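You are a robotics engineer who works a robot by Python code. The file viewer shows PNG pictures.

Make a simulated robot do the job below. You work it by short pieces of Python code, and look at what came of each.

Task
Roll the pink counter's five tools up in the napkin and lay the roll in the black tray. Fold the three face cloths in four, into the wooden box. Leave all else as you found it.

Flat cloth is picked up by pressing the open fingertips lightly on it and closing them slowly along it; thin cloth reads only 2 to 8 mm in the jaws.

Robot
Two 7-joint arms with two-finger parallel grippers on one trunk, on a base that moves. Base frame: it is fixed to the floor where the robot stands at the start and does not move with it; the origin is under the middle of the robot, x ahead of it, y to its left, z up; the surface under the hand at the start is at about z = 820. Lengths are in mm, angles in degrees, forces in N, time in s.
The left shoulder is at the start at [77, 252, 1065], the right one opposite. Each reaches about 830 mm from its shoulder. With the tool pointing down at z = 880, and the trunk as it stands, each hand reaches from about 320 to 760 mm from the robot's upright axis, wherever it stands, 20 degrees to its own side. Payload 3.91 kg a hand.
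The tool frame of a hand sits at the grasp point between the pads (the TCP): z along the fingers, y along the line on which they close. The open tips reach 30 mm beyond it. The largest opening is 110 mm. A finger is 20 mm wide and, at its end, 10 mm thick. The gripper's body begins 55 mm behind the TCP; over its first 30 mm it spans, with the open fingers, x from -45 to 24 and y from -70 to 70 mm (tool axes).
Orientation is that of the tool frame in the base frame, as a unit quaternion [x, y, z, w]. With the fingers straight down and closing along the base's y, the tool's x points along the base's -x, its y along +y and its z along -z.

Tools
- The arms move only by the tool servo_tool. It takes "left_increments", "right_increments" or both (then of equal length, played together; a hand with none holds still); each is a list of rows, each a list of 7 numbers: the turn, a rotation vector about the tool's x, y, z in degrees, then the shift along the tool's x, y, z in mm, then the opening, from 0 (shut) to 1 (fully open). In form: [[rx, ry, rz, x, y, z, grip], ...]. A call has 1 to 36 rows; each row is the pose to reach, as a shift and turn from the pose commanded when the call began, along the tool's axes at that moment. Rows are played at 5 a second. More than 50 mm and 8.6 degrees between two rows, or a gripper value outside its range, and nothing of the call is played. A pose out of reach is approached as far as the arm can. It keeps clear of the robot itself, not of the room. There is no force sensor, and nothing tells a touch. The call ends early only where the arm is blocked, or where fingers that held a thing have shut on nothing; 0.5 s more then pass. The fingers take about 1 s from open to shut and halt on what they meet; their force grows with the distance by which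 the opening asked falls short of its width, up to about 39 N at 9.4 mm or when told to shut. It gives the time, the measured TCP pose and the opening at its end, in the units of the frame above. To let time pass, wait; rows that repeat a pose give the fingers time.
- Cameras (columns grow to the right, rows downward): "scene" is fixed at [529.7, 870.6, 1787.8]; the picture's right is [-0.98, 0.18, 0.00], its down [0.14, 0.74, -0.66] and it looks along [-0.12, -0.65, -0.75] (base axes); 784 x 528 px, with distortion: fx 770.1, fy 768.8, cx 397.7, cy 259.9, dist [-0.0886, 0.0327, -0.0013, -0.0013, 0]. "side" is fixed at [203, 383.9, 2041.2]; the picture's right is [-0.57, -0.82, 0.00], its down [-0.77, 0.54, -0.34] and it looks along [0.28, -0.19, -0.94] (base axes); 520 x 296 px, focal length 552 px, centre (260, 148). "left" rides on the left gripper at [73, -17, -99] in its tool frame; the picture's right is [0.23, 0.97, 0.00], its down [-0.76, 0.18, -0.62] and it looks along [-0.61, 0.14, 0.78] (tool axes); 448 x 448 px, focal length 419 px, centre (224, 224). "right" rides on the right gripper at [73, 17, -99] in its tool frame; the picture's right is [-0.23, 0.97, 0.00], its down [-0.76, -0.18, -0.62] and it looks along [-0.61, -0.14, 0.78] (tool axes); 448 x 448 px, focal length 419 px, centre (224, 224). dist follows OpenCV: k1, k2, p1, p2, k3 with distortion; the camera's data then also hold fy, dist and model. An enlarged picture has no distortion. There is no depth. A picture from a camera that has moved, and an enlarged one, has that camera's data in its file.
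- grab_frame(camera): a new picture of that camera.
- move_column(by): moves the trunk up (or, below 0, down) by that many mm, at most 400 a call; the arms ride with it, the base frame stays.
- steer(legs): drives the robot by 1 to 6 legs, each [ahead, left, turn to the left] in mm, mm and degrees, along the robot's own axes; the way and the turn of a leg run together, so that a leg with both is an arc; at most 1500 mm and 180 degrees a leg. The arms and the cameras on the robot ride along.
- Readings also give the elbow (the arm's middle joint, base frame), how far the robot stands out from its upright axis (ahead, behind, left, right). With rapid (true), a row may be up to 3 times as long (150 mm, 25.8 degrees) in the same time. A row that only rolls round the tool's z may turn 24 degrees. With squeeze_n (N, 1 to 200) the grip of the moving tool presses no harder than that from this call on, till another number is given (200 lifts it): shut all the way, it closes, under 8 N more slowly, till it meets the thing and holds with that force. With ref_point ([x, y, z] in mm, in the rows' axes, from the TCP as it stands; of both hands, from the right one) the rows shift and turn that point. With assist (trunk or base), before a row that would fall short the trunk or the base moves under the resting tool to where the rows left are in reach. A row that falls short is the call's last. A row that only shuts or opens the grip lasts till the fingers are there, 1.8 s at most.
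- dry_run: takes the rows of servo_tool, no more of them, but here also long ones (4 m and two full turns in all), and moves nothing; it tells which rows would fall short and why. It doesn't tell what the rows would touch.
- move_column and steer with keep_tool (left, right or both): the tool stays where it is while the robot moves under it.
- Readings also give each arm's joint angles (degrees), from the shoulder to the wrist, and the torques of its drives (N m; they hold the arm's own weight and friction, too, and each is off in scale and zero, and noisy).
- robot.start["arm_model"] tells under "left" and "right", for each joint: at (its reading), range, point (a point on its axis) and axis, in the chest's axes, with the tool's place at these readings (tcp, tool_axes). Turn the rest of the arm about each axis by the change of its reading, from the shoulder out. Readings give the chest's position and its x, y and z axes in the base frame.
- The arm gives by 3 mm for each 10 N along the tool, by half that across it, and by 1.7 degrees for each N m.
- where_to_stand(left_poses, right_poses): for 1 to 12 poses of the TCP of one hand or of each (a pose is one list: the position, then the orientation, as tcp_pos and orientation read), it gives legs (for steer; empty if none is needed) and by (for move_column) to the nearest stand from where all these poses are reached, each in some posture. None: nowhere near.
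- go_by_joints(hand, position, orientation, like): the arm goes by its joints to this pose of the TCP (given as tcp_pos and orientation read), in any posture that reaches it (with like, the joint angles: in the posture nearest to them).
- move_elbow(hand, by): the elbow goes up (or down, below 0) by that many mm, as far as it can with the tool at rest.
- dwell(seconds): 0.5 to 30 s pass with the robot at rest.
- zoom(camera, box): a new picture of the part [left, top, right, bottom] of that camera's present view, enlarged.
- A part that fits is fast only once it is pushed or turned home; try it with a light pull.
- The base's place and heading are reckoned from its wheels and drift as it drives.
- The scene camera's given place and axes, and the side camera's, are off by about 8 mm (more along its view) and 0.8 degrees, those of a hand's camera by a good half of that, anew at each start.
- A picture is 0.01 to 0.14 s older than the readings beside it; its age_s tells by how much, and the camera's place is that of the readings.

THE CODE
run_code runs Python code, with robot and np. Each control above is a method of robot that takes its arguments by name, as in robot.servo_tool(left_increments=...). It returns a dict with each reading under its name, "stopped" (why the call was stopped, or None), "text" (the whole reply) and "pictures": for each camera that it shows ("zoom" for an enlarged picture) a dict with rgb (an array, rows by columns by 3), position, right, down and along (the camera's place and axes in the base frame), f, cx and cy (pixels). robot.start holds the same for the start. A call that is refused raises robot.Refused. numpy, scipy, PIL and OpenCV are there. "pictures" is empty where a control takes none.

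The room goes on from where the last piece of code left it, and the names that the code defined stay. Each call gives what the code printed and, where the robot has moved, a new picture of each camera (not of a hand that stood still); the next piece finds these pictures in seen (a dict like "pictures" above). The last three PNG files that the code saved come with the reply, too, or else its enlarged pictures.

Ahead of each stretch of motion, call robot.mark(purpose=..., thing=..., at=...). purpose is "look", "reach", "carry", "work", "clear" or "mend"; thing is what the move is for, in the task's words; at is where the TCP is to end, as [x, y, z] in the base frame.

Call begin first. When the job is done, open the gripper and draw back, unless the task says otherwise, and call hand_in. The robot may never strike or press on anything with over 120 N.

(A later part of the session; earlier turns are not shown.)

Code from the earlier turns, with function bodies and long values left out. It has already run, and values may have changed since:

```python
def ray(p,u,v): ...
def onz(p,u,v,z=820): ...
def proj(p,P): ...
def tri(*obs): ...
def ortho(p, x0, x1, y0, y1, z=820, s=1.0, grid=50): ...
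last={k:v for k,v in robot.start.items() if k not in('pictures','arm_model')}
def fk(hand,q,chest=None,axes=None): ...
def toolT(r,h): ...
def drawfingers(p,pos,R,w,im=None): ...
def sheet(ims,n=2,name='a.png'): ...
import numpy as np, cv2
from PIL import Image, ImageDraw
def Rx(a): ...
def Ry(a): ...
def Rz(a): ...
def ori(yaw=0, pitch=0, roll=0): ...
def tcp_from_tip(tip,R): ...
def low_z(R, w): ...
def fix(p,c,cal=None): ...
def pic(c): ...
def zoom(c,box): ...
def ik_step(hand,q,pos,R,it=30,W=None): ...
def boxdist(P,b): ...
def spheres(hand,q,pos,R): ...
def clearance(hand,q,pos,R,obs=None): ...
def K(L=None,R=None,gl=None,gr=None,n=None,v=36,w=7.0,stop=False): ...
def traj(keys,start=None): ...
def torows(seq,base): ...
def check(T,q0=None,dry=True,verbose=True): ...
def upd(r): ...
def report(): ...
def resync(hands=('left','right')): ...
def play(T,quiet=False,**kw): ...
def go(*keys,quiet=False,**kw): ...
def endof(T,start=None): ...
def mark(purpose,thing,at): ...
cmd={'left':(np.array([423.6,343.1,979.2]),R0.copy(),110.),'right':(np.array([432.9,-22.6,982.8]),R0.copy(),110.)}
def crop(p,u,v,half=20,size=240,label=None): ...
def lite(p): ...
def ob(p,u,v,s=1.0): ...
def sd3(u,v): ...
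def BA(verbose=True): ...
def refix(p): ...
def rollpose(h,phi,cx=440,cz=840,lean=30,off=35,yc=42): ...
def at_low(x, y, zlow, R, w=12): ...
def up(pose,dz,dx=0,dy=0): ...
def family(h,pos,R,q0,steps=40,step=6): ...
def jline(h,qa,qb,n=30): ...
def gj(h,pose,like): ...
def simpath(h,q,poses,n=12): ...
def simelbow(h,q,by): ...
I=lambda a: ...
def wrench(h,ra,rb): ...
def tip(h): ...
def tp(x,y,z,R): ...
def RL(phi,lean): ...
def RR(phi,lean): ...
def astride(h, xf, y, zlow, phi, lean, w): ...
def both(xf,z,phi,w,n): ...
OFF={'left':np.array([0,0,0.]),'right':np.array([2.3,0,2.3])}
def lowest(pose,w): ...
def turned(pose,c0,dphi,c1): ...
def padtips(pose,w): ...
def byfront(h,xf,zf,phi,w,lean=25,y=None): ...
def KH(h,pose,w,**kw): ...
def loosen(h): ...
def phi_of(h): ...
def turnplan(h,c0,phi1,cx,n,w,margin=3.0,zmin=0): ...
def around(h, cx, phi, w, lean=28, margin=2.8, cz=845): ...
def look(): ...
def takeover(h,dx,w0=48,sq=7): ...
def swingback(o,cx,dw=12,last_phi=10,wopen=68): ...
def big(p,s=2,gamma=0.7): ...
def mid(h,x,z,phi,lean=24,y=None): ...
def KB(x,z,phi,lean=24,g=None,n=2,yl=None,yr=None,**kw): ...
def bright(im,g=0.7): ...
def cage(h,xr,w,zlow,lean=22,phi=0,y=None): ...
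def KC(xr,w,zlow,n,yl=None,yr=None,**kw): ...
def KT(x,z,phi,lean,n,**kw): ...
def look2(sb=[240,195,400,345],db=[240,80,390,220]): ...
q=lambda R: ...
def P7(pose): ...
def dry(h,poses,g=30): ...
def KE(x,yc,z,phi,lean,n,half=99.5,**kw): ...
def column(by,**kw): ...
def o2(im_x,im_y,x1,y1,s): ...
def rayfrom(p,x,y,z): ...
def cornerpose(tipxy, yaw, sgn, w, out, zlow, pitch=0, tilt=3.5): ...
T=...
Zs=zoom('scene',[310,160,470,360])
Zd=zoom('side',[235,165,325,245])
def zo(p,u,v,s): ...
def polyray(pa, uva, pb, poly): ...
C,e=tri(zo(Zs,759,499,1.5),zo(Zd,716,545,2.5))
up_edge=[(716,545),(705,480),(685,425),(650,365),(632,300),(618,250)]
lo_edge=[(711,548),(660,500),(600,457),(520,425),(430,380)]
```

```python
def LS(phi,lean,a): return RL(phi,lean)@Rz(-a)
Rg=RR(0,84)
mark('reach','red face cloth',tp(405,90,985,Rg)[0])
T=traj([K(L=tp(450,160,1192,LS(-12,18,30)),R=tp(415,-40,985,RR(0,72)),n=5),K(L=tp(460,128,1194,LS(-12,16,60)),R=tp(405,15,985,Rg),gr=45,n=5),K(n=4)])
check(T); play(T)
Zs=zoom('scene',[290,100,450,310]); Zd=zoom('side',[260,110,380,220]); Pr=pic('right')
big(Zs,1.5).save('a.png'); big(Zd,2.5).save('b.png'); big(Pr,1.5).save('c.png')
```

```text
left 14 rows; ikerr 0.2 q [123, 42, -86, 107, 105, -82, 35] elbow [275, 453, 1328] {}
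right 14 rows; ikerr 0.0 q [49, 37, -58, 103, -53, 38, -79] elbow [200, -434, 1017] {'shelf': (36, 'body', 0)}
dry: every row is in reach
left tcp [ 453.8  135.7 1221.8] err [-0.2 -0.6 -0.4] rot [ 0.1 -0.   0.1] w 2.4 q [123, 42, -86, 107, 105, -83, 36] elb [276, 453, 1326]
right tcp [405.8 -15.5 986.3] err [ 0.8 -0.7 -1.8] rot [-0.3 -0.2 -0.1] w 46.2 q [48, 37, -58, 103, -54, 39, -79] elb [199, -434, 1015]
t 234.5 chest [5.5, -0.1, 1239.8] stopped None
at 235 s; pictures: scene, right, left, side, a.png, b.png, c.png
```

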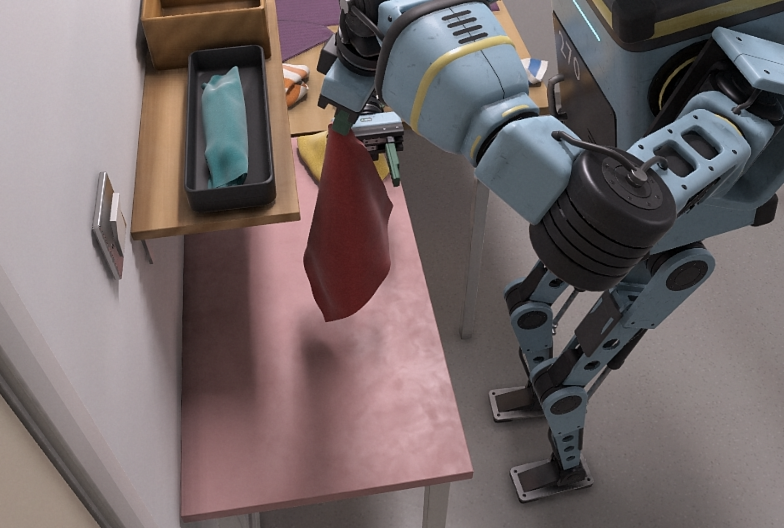

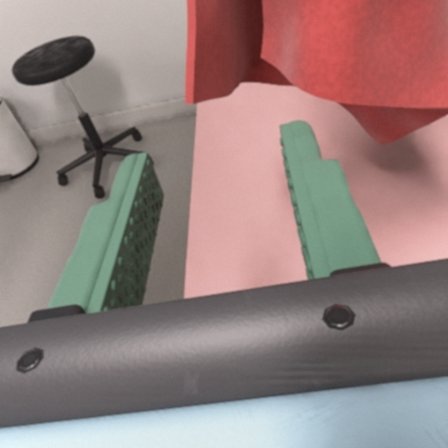

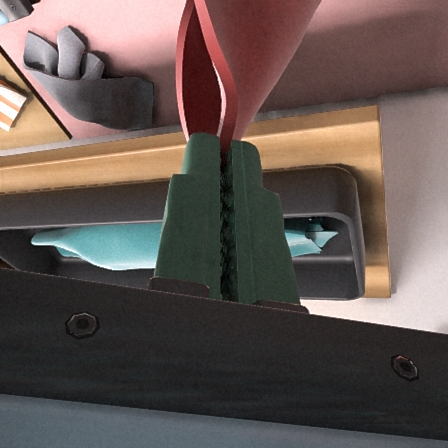

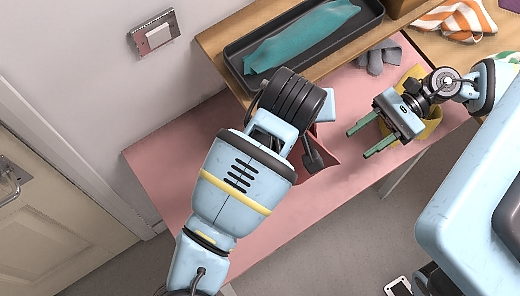

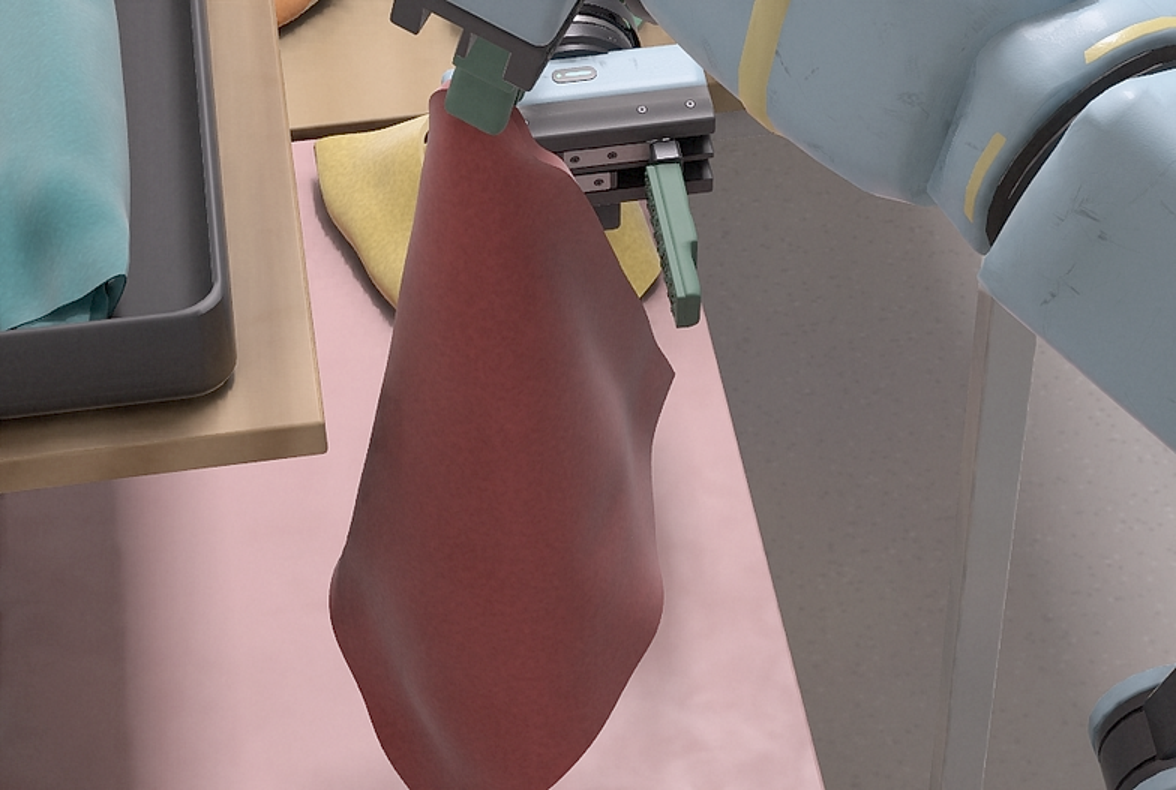

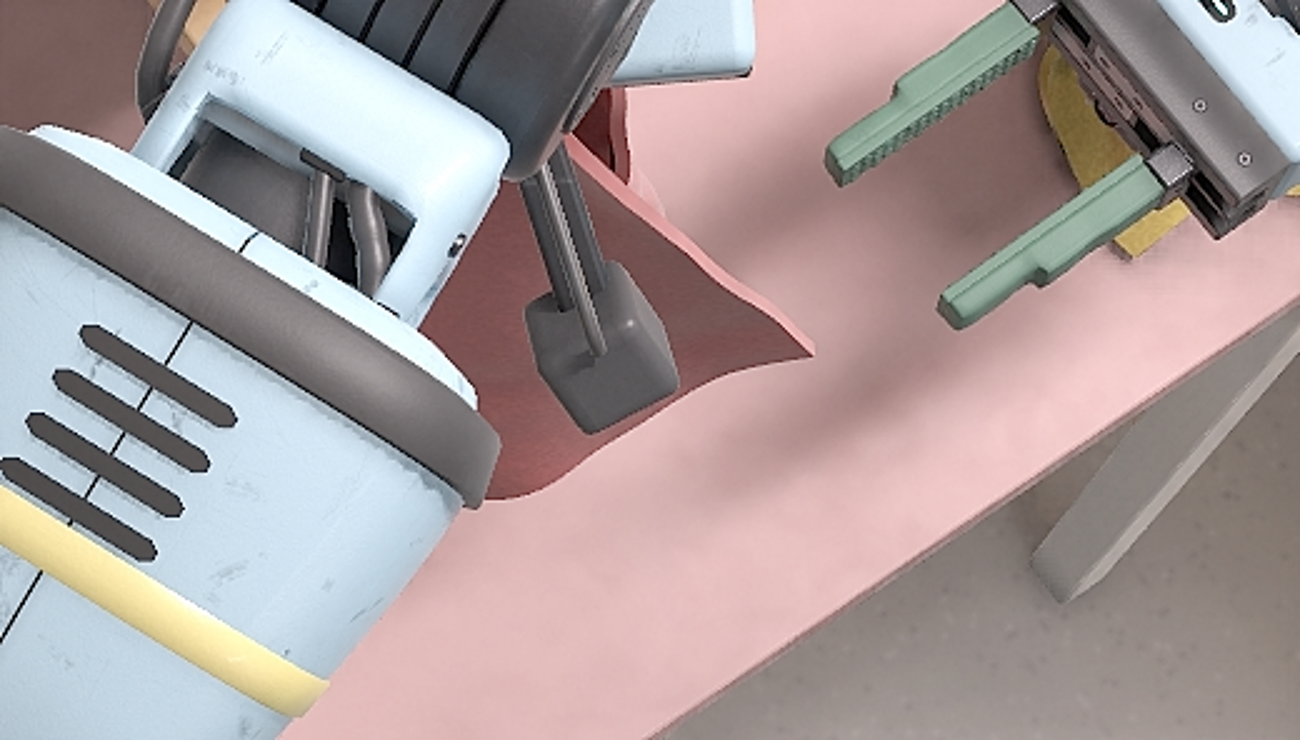

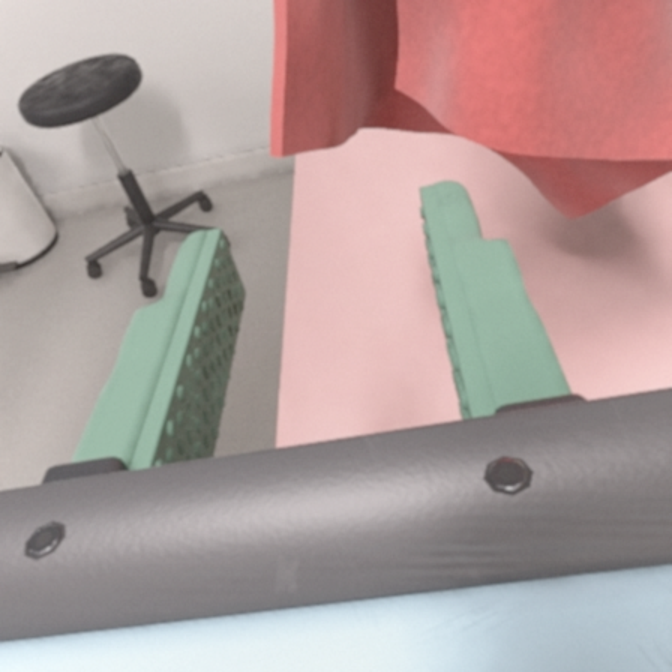

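```python
import inspect
print(tri(zo(Zs,674,374,1.5),zo(Zd,813,354,2.5),zo(Pr,277,156,1.5)))
print(tri(zo(Zs,674,374,1.5),zo(Zd,813,354,2.5)))
print(tri(zo(Zs,674,374,1.5),zo(Pr,277,156,1.5)))
print(tri(zo(Zs,688,325,1.5),zo(Zd,955,315,2.5)))
print(tip('left'),tip('right'))
sheet([big(Zs,1.0),big(Pr,1.5)],2,'s.png')
```

```text
(array([388.6,  56.8, 987.2]), [1.1, 3.2, 2.9])
(array([387.2,  56.3, 987. ]), [1.8, 1.8])
(array([390.3,  56.3, 987.8]), [1.4, 1.4])
(array([374.7,   7.5, 967.5]), [0.3, 0.3])
[ 460.  128. 1194.] [405.  15. 985.]
at 235 s; pictures: s.png
```

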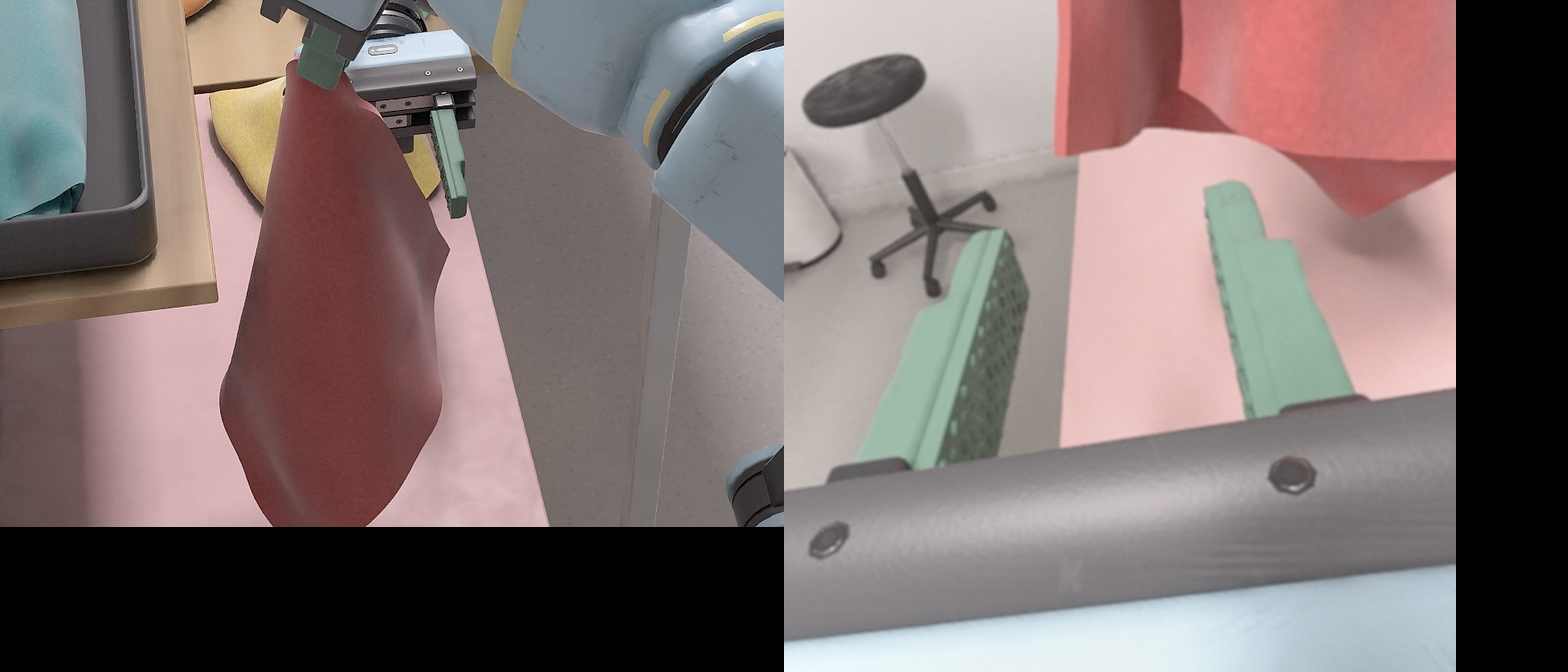

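```python
def fingerpts(h,w=None):
    p,R,g=cmd[h]; w=g if w is None else w
    out=[]
    for s in(-1,1):
        out.append([p+R@np.array(v,float) for v in [[-10,s*w/2,30],[10,s*w/2,30],[10,s*(w/2+8),30],[-10,s*(w/2+8),30]]])
    return np.array(out)
def over(p,s=1.5,polys=(),pts=(),gamma=.7):
    im=big(p,s,gamma); d=ImageDraw.Draw(im)
    for P in polys:
        uv=(proj(p,np.array(P))+.5)*s-.5; d.line([tuple(a) for a in uv]+[tuple(uv[0])],fill=(0,0,255),width=1)
    for P in pts:
        u,v=((proj(p,np.array([P]))+.5)*s-.5)[0]; d.ellipse([u-3,v-3,u+3,v+3],outline=(0,255,255))
    return im
C=np.array([388.6,56.8,987.2])
F=fingerpts('right')
over(Zs,1.5,F,[C]).save('a.png'); over(Zd,2.5,F,[C]).save('b.png'); over(Pr,1.5,F,[C]).save('c.png')
print(cmd['right'],last['right_gripper_width'])
```

```text
(array([405. , -14.8, 988.1]), array([[-0. ,  1. , -0. ],
       [ 0.1,  0. ,  1. ],
       [ 1. ,  0. , -0.1]]), 45.0) 46.2
at 235 s; pictures: a.png, b.png, c.png
```

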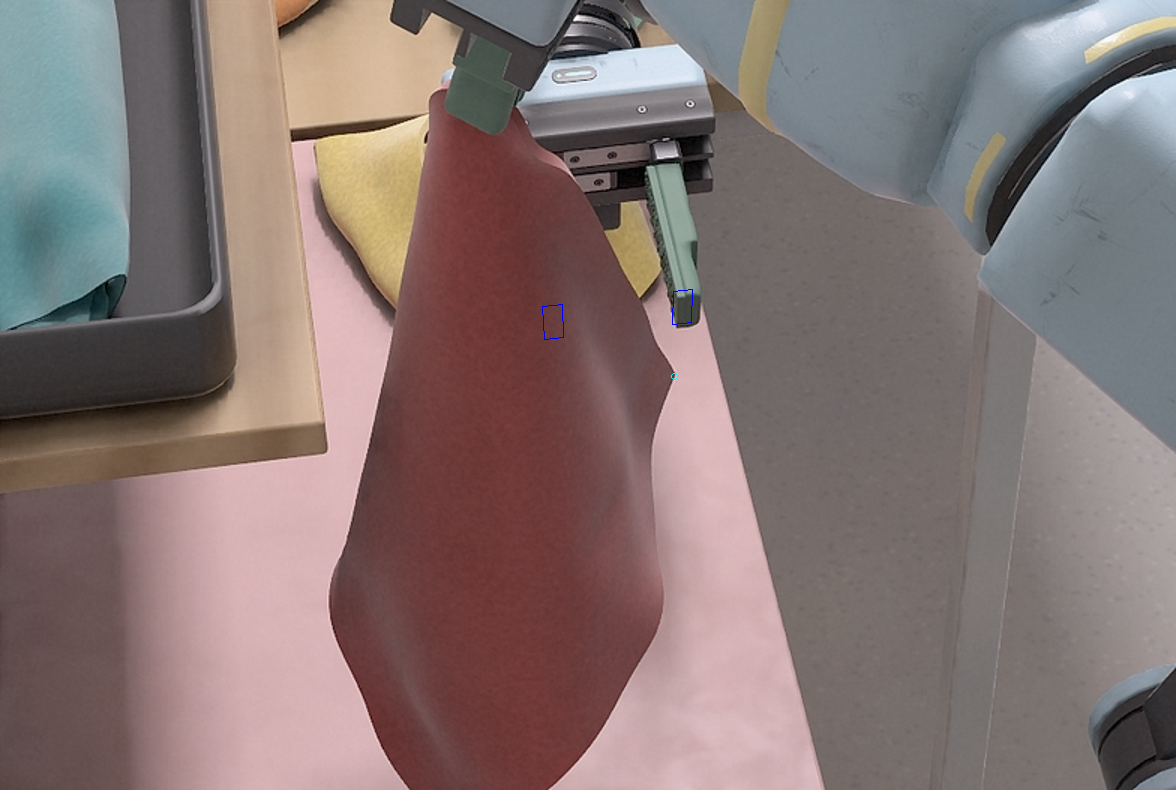

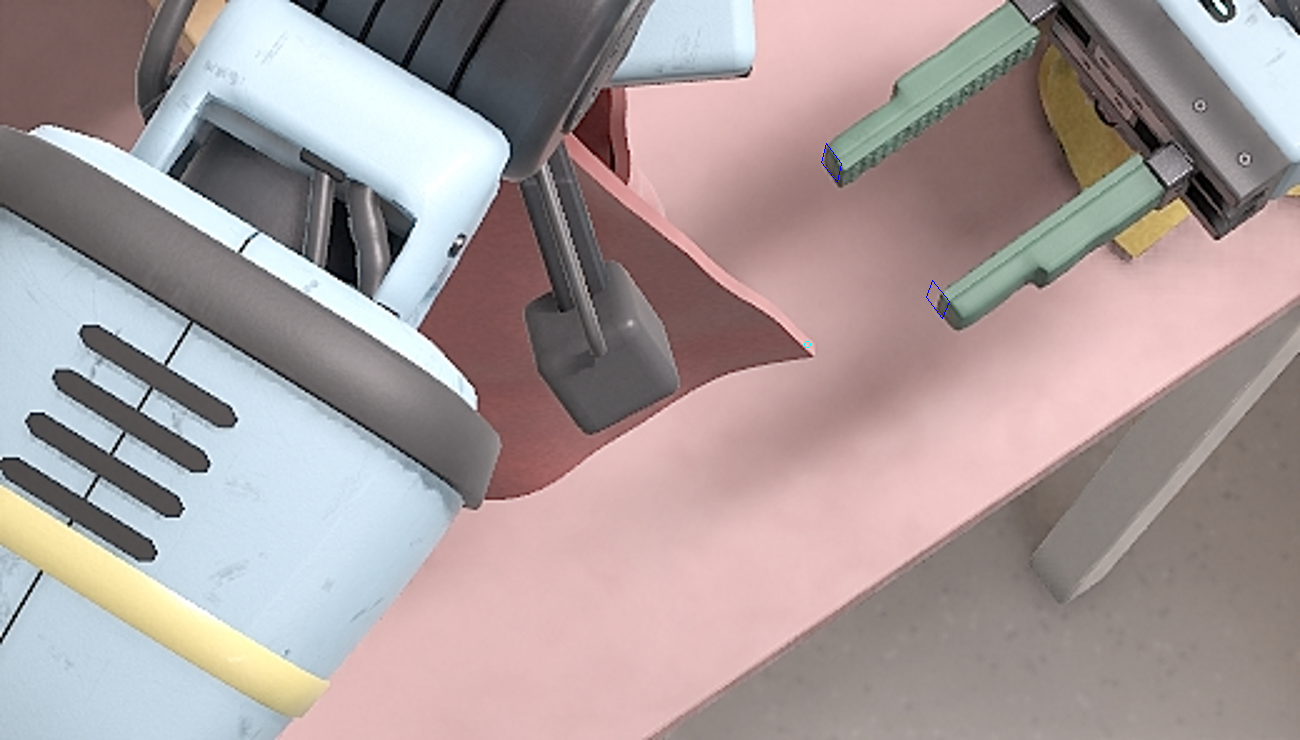

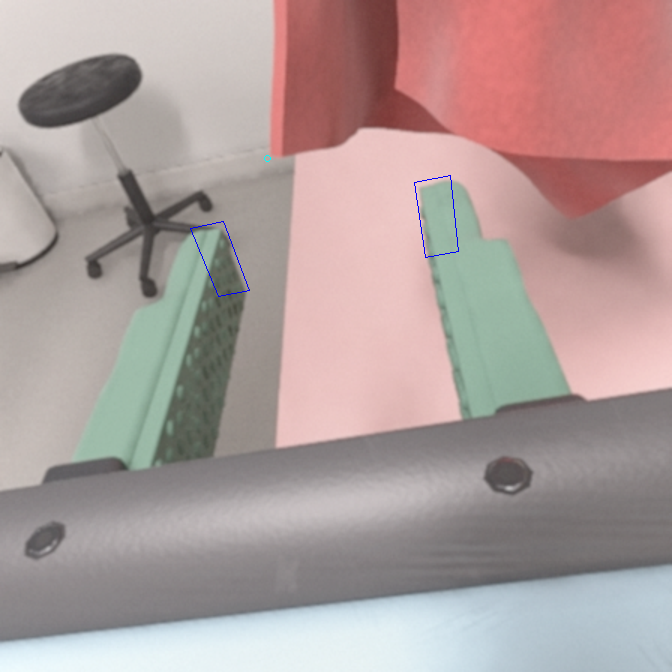

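```python
Rg=RR(0,84)
mark('reach','red face cloth, second corner',tp(398,80,996,Rg)[0])
T=traj([K(R=tp(398,48,994,Rg),gr=42,n=2),K(R=tp(398,80,996,Rg),gr=36,n=2),K(R=tp(398,80,996,Rg),gr=0,n=4),K(R=tp(398,80,996,Rg),gr=0,n=1)])
check(T)
play(T,squeeze_n=30)
Zs=zoom('scene',[380,90,620,252]);Pr=pic('right')
sheet([big(pic('scene'),1.0),big(Pr,1.2)],2,'s.png')
```

```text
right 9 rows; ikerr 0.0 q [54, 30, -64, 103, -61, 31, -70] elbow [229, -397, 1014] {}
dry: every row is in reach
left tcp [ 453.8  135.8 1221.8] err [-0.2 -0.5 -0.4] rot [ 0.1 -0.   0.1] w 2.4 q [124, 42, -87, 107, 105, -82, 36] elb [275, 453, 1330]
right tcp [398.6  50.2 997.9] err [ 0.6  0.  -1.2] rot [-0.2 -0.2  0. ] w 2.7 q [54, 31, -65, 103, -60, 30, -71] elb [232, -398, 1016]
t 238.5 chest [5.7, 0.0, 1239.5] stopped None
at 239 s; pictures: scene, right, side, s.png
```

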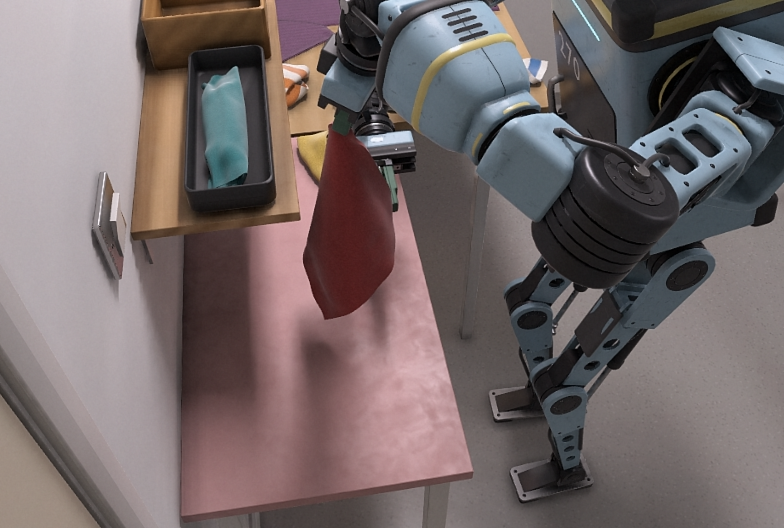

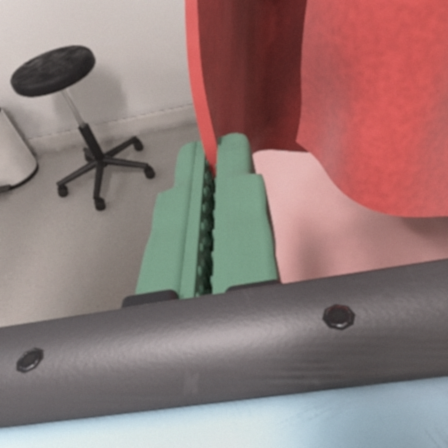

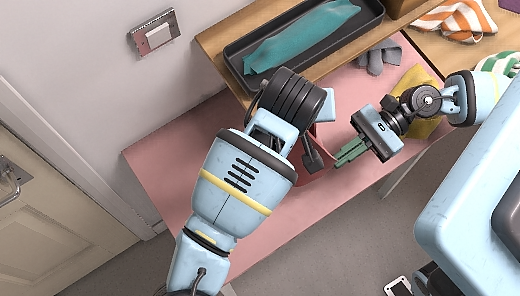

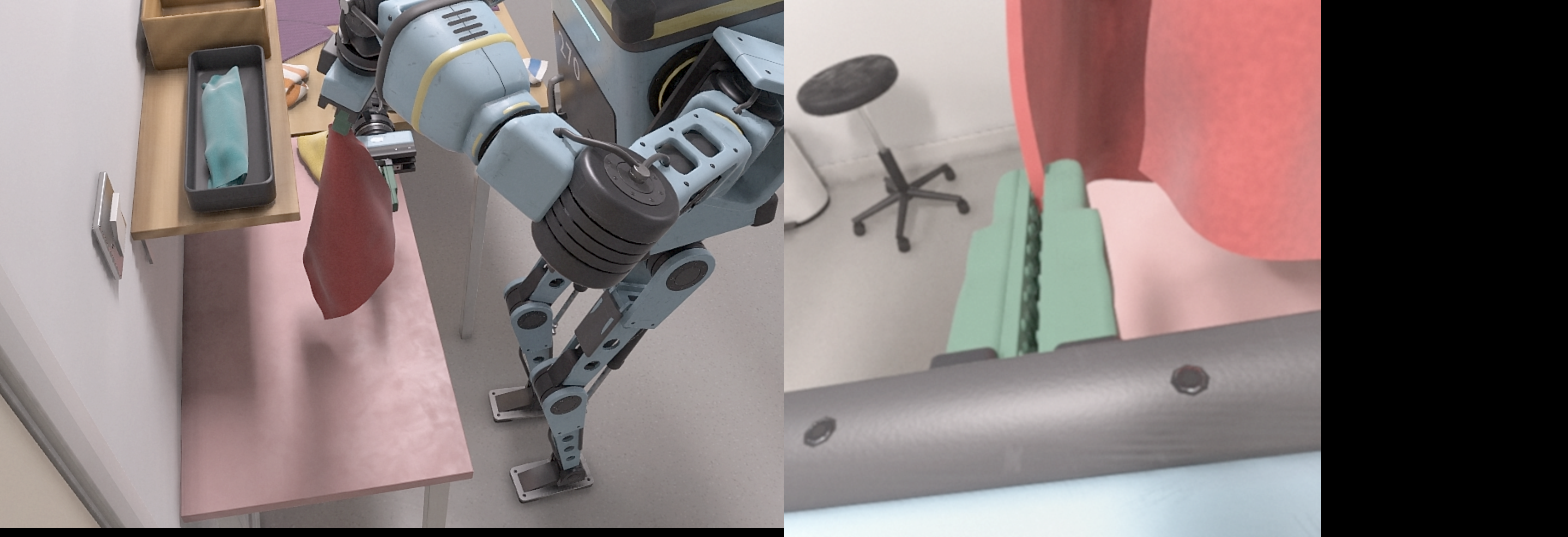

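```python
def exL(pose): p,R=pose; return p+R@np.array([10,0,27.])
def exR(pose): p,R=pose; return p+R@np.array([10,0,13.])-OFF['right']
print('now',np.linalg.norm(exL(cmd['left'][:2])-exR(cmd['right'][:2])))
keys=[K(L=tp(440,172,1160,LS(-12,22,120)),R=tp(402,38,1020,RR(-5,55)),gl=0,gr=0,n=8),
      K(L=tp(402,208,1100,LS(-12,30,180)),R=tp(404,-6,1092,RR(-12,24)),gl=0,gr=0,n=9)]
T=traj(keys)
print(type(T), T.keys() if isinstance(T,dict) else len(T))
for a,b in zip(T['left'],T['right']): print(round(np.linalg.norm(exL(a[:2])-exR(b[:2])),1),end=' ')
print(); check(T)
```

```text
now 208.2056319935343
<class 'dict'> dict_keys(['left', 'right'])
205.7 203.0 200.4 198.0 196.0 194.3 193.0 192.0 190.9 189.1 186.9 185.5 185.7 187.8 191.7 196.5 201.2 204.6 
left 18 rows; ikerr 0.2 q [118, 70, -97, 125, 107, -62, 140] elbow [164, 554, 1268] {}
right 18 rows; ikerr 0.1 q [112, 32, -89, 119, -92, 66, -3] elbow [321, -401, 1280] {'shelf': (58, 'body', 10)}
dry: every row is in reach
at 239 s; pictures: scene, side
```

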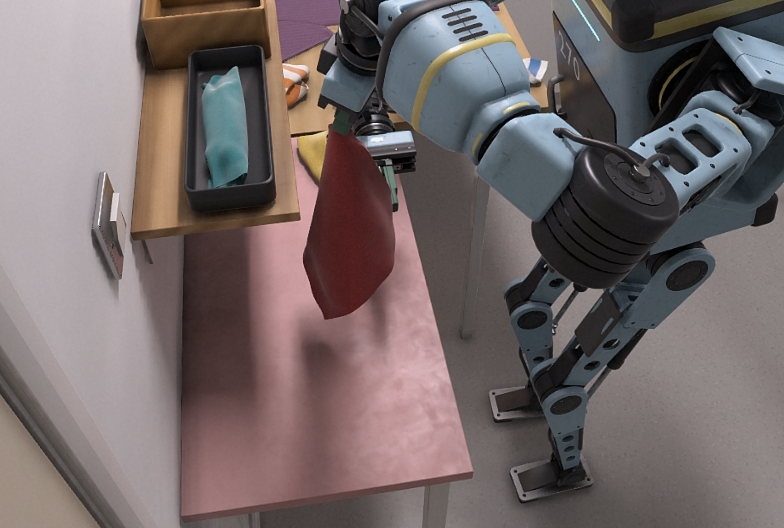

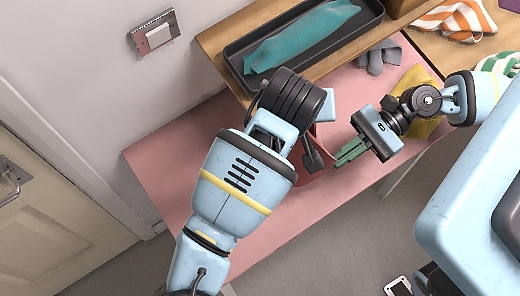

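```python
keys=[K(L=tp(436,174,1166,LS(-12,22,120)),R=tp(402,36,1030,RR(-5,55)),gl=0,gr=0,n=8),
      K(L=tp(398,209,1098,LS(-12,30,180)),R=tp(400,-7,1090,RR(-12,24)),gl=0,gr=0,n=9)]
T=traj(keys)
for a,b in zip(T['left'],T['right']): print(round(np.linalg.norm(exL(a[:2])-exR(b[:2])),1),end=' ')
mark('work','red face cloth',T['left'][-1][0])
play(T)
Zs=zoom('scene',[250,90,480,330]);Zd=zoom('side',[240,80,400,220]);Pr=pic('right');Pl=pic('left')
big(Zs,1.5).save('a.png');big(Zd,2).save('b.png');sheet([big(Pl,1.4),big(Pr,1.4)],2,'c.png')
```

```text
205.5 202.5 199.7 197.1 194.9 193.3 192.2 191.4 190.6 189.3 187.7 186.9 187.6 190.0 194.0 198.8 203.3 206.6 left tcp [ 392.1  223.2 1123.5] err [-0.5 -0.8  0.1] rot [ 0.1 -0.1  0.2] w 2.4 q [117, 70, -96, 126, 106, -62, 141] elb [161, 556, 1265]
right tcp [ 394.7  -19.2 1115.2] err [ 0.4  0.  -1.6] rot [-0.1  0.1  0.1] w 2.7 q [112, 32, -90, 120, -92, 66, -2] elb [320, -402, 1280]
t 242.7 chest [5.5, -0.2, 1240.0] stopped None
at 243 s; pictures: scene, right, left, side, a.png, b.png, c.png
```

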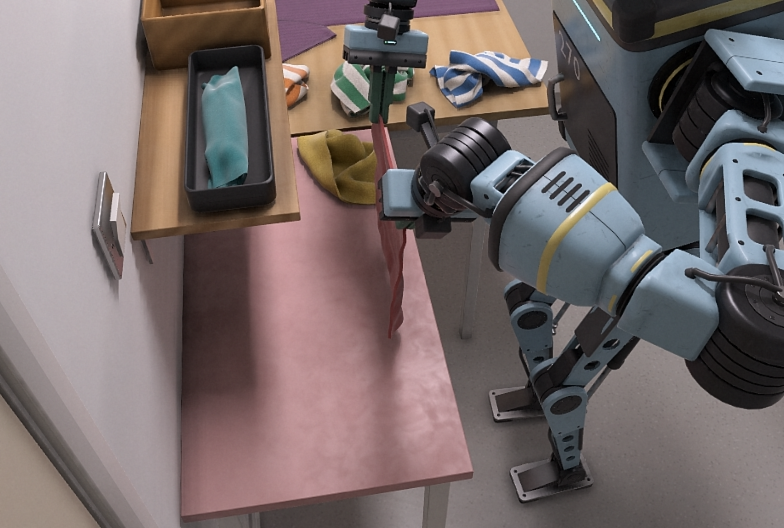

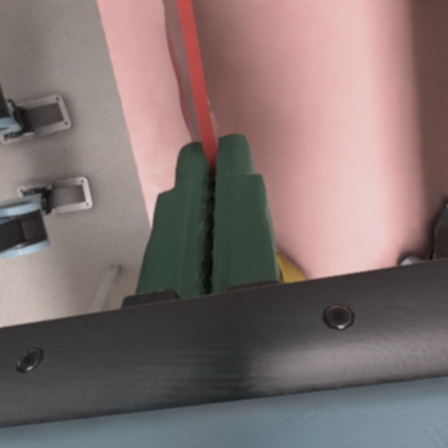

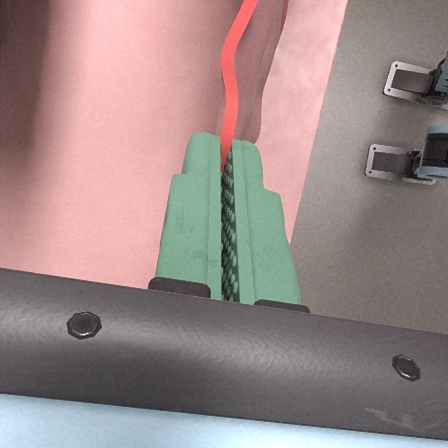

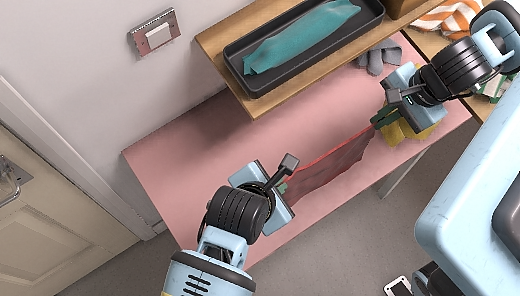

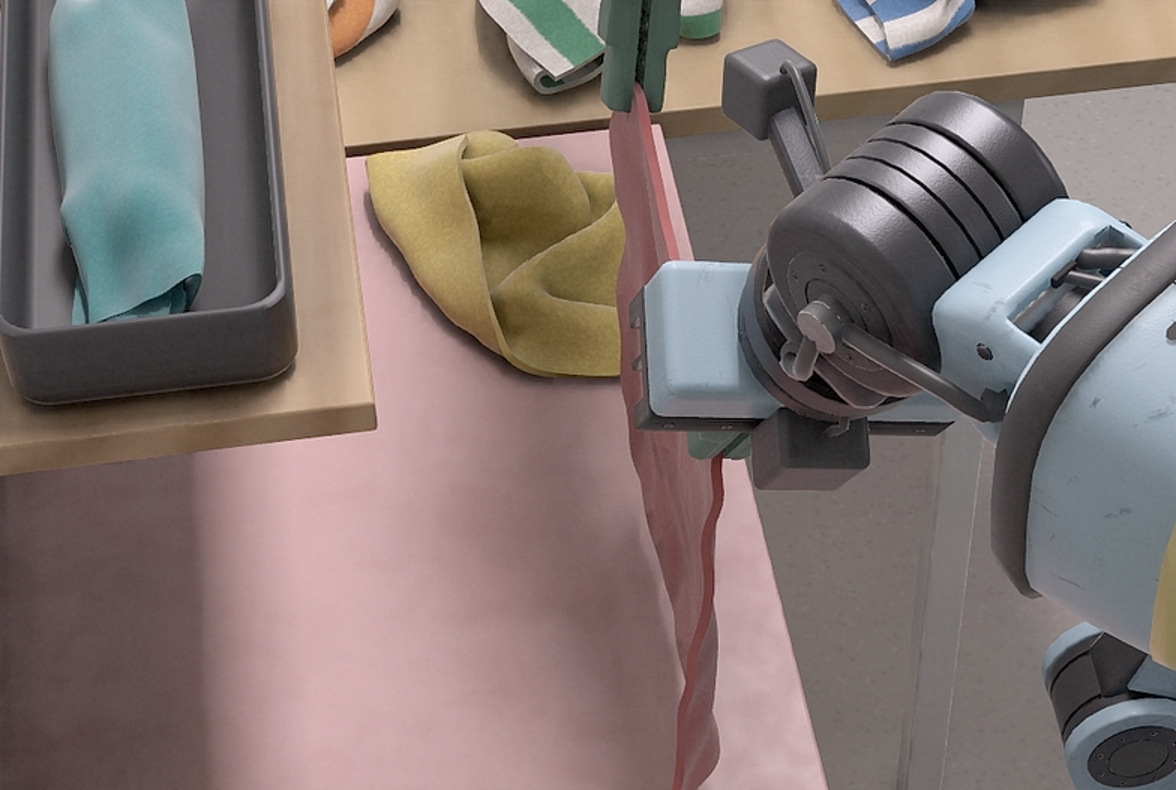

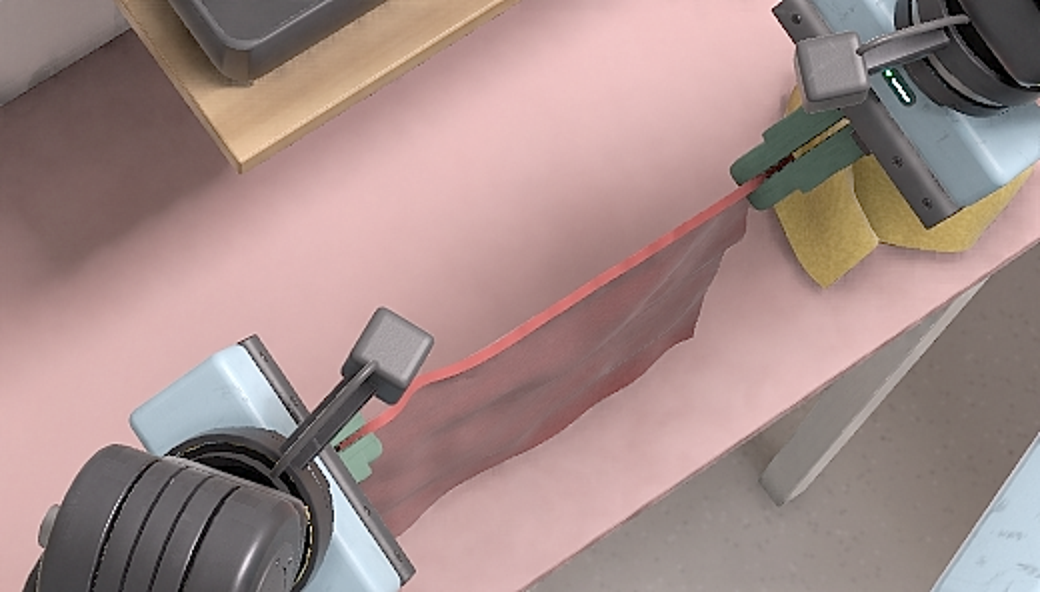

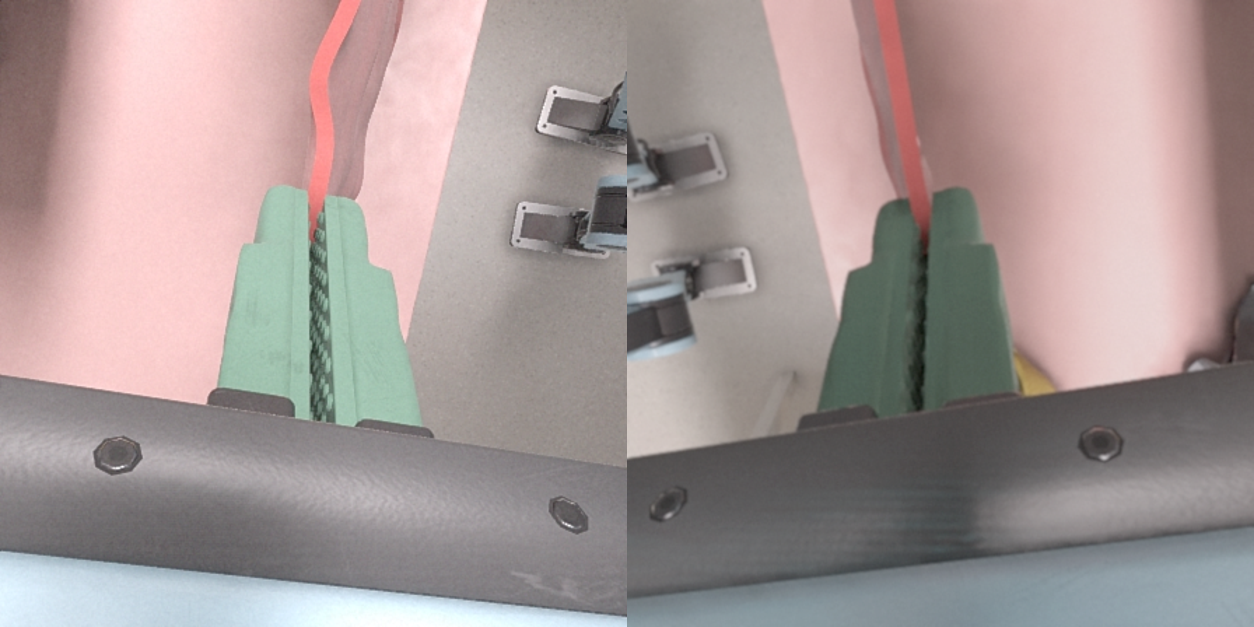

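```python
Zs2=zoom('scene',[320,220,470,360])
big(Zs2,1.5).save('a.png')
def onx(p,u,v,x):
    o,d=ray(p,u,v); return o+d*(x-o[0])/d[0]
for z in (850,860,870,880): print(z,onz(*zo(Zd,693,337,2),z))
Sc=pic('scene')
for z in (850,860,870,880): print(z,onz(Sc,390,337.5,z))
print(tip('left'),tip('right'))
```

```text
850 [393.2 -20.8 850. ]
860 [391.6 -17.4 860. ]
870 [390. -14. 870.]
880 [388.4 -10.7 880. ]
850 [418.7 206.1 850. ]
860 [419.8 213.2 860. ]
870 [420.9 220.4 870. ]
880 [422.1 227.5 880. ]
[ 398.  209. 1098.] [ 400.   -7. 1090.]
at 244 s; pictures: a.png
```

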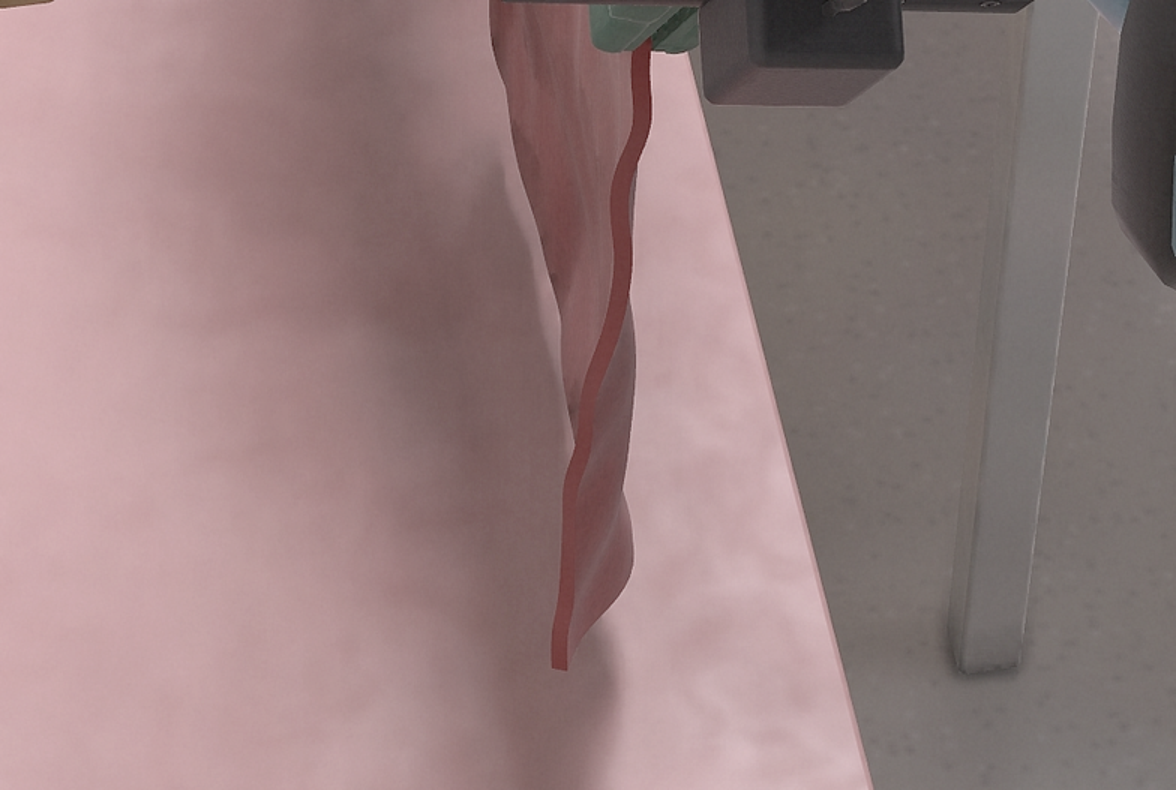

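```python
def KD(x,z,phi,n,yl=210,yr=-8,dxl=0,dzl=6,ll=30,lr=24,gl=0,gr=0,**kw):
    return K(L=tp(x+dxl,yl,z+dzl,LS(phi,ll,180)),R=tp(x+2.3,yr,z+2.3,RR(phi,lr)),gl=gl,gr=gr,n=n,**kw)
keys=[KD(330,1070,-4,3,dxl=-8),KD(310,1030,0,3,dxl=-12),KD(345,1018,-4,3,dxl=-6),KD(432,1005,-14,5),KD(505,932,-28,6)]
T=traj(keys); check(T)
print(np.array([np.r_[a[0]+30*a[1][:,2],b[0]+30*b[1][:,2]] for a,b in zip(T['left'],T['right'])]))
```

```text
left 20 rows; ikerr 0.2 q [98, 61, -106, 110, 79, -31, 134] elbow [211, 528, 1208] {'shelf': (53, 'body', 16)}
right 20 rows; ikerr 0.1 q [96, 28, -102, 106, -128, 49, -4] elbow [328, -384, 1188] {'shelf': (16, 'body', 18), 'tray': (48, 'body', 17)}
dry: every row is in reach
[[ 375.4  209.3 1092.7  379.7   -7.3 1085.9]
 [ 344.3  209.8 1085.   351.9   -7.8 1079.8]
 [ 322.   210.  1076.   332.3   -8.  1072.3]
 [ 310.4  210.  1062.8  322.6   -8.  1059.7]
 [ 301.5  210.  1047.   315.2   -8.  1043.6]
 [ 298.   210.  1036.   312.3   -8.  1032.3]
 [ 305.2  210.  1030.9  318.3   -8.  1027.2]
 [ 321.5  210.  1027.2  332.1   -8.  1023.5]
 [ 339.   210.  1024.   347.3   -8.  1020.3]
 [ 356.3  210.  1021.2  362.8   -8.  1017.5]
 [ 375.9  210.  1019.1  380.9   -8.  1015.4]
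 [ 396.1  210.  1017.   399.9   -8.  1013.3]
 [ 415.4  210.  1014.5  418.3   -8.  1010.8]
 [ 432.   210.  1011.   434.3   -8.  1007.3]
 [ 447.2  210.  1003.2  449.2   -8.   999.5]
 [ 462.4  210.   989.9  464.4   -8.   986.2]
 [ 476.9  210.   974.   478.9   -8.   970.3]
 [ 489.4  210.   958.2  491.5   -8.   954.5]
 [ 499.1  210.   945.3  501.4   -8.   941.6]
 [ 505.   210.   938.   507.3   -8.   934.3]]
at 244 s; pictures: scene, side
```

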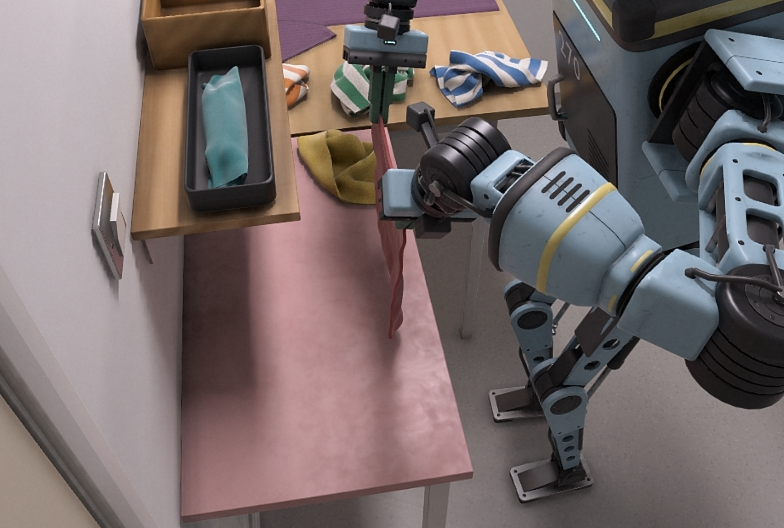

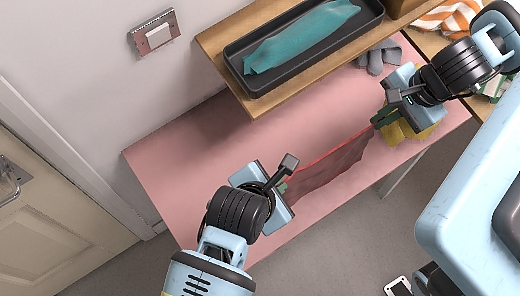

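```python
keys=[KD(330,1074,-4,4,dxl=-8),KD(310,1030,0,3,dxl=-12),KD(345,1018,-6,3,dxl=-6),KD(432,1005,-21,5),KD(505,932,-34,6)]
T=traj(keys); check(T,dry=False)
mark('work','red face cloth, first fold',T['left'][-1][0])
play(T)
Zs=zoom('scene',[260,190,480,370]);Zd=zoom('side',[230,70,400,230]);Pr=pic('right');Pl=pic('left')
big(Zs,1.5).save('a.png');ortho(Zd,320,560,-80,280,823,3).save('b.png');sheet([big(Pl,1.4),big(Pr,1.4)],2,'c.png')
```

```text
left 21 rows; ikerr 0.2 q [96, 62, -106, 113, 66, -27, 142] elbow [203, 533, 1204] {'shelf': (57, 'body', 18)}
right 21 rows; ikerr 0.1 q [95, 29, -103, 109, -139, 50, 2] elbow [326, -387, 1182] {'shelf': (26, 'body', 18), 'tray': (59, 'body', 17)}
left tcp [490.  224.9 958.9] err [-0.5 -0.1 -0.6] rot [-0.1  0.   0. ] w 2.4 q [95, 62, -105, 113, 66, -27, 142] elb [202, 533, 1202]
right tcp [492.7 -19.9 955.5] err [ 0.7  0.3 -1.5] rot [-0.  -0.1  0.1] w 2.4 q [94, 29, -103, 108, -140, 50, 1] elb [325, -387, 1178]
t 248.5 chest [5.4, -0.1, 1240.3] stopped None
at 249 s; pictures: scene, right, left, side, a.png, b.png, c.png
```

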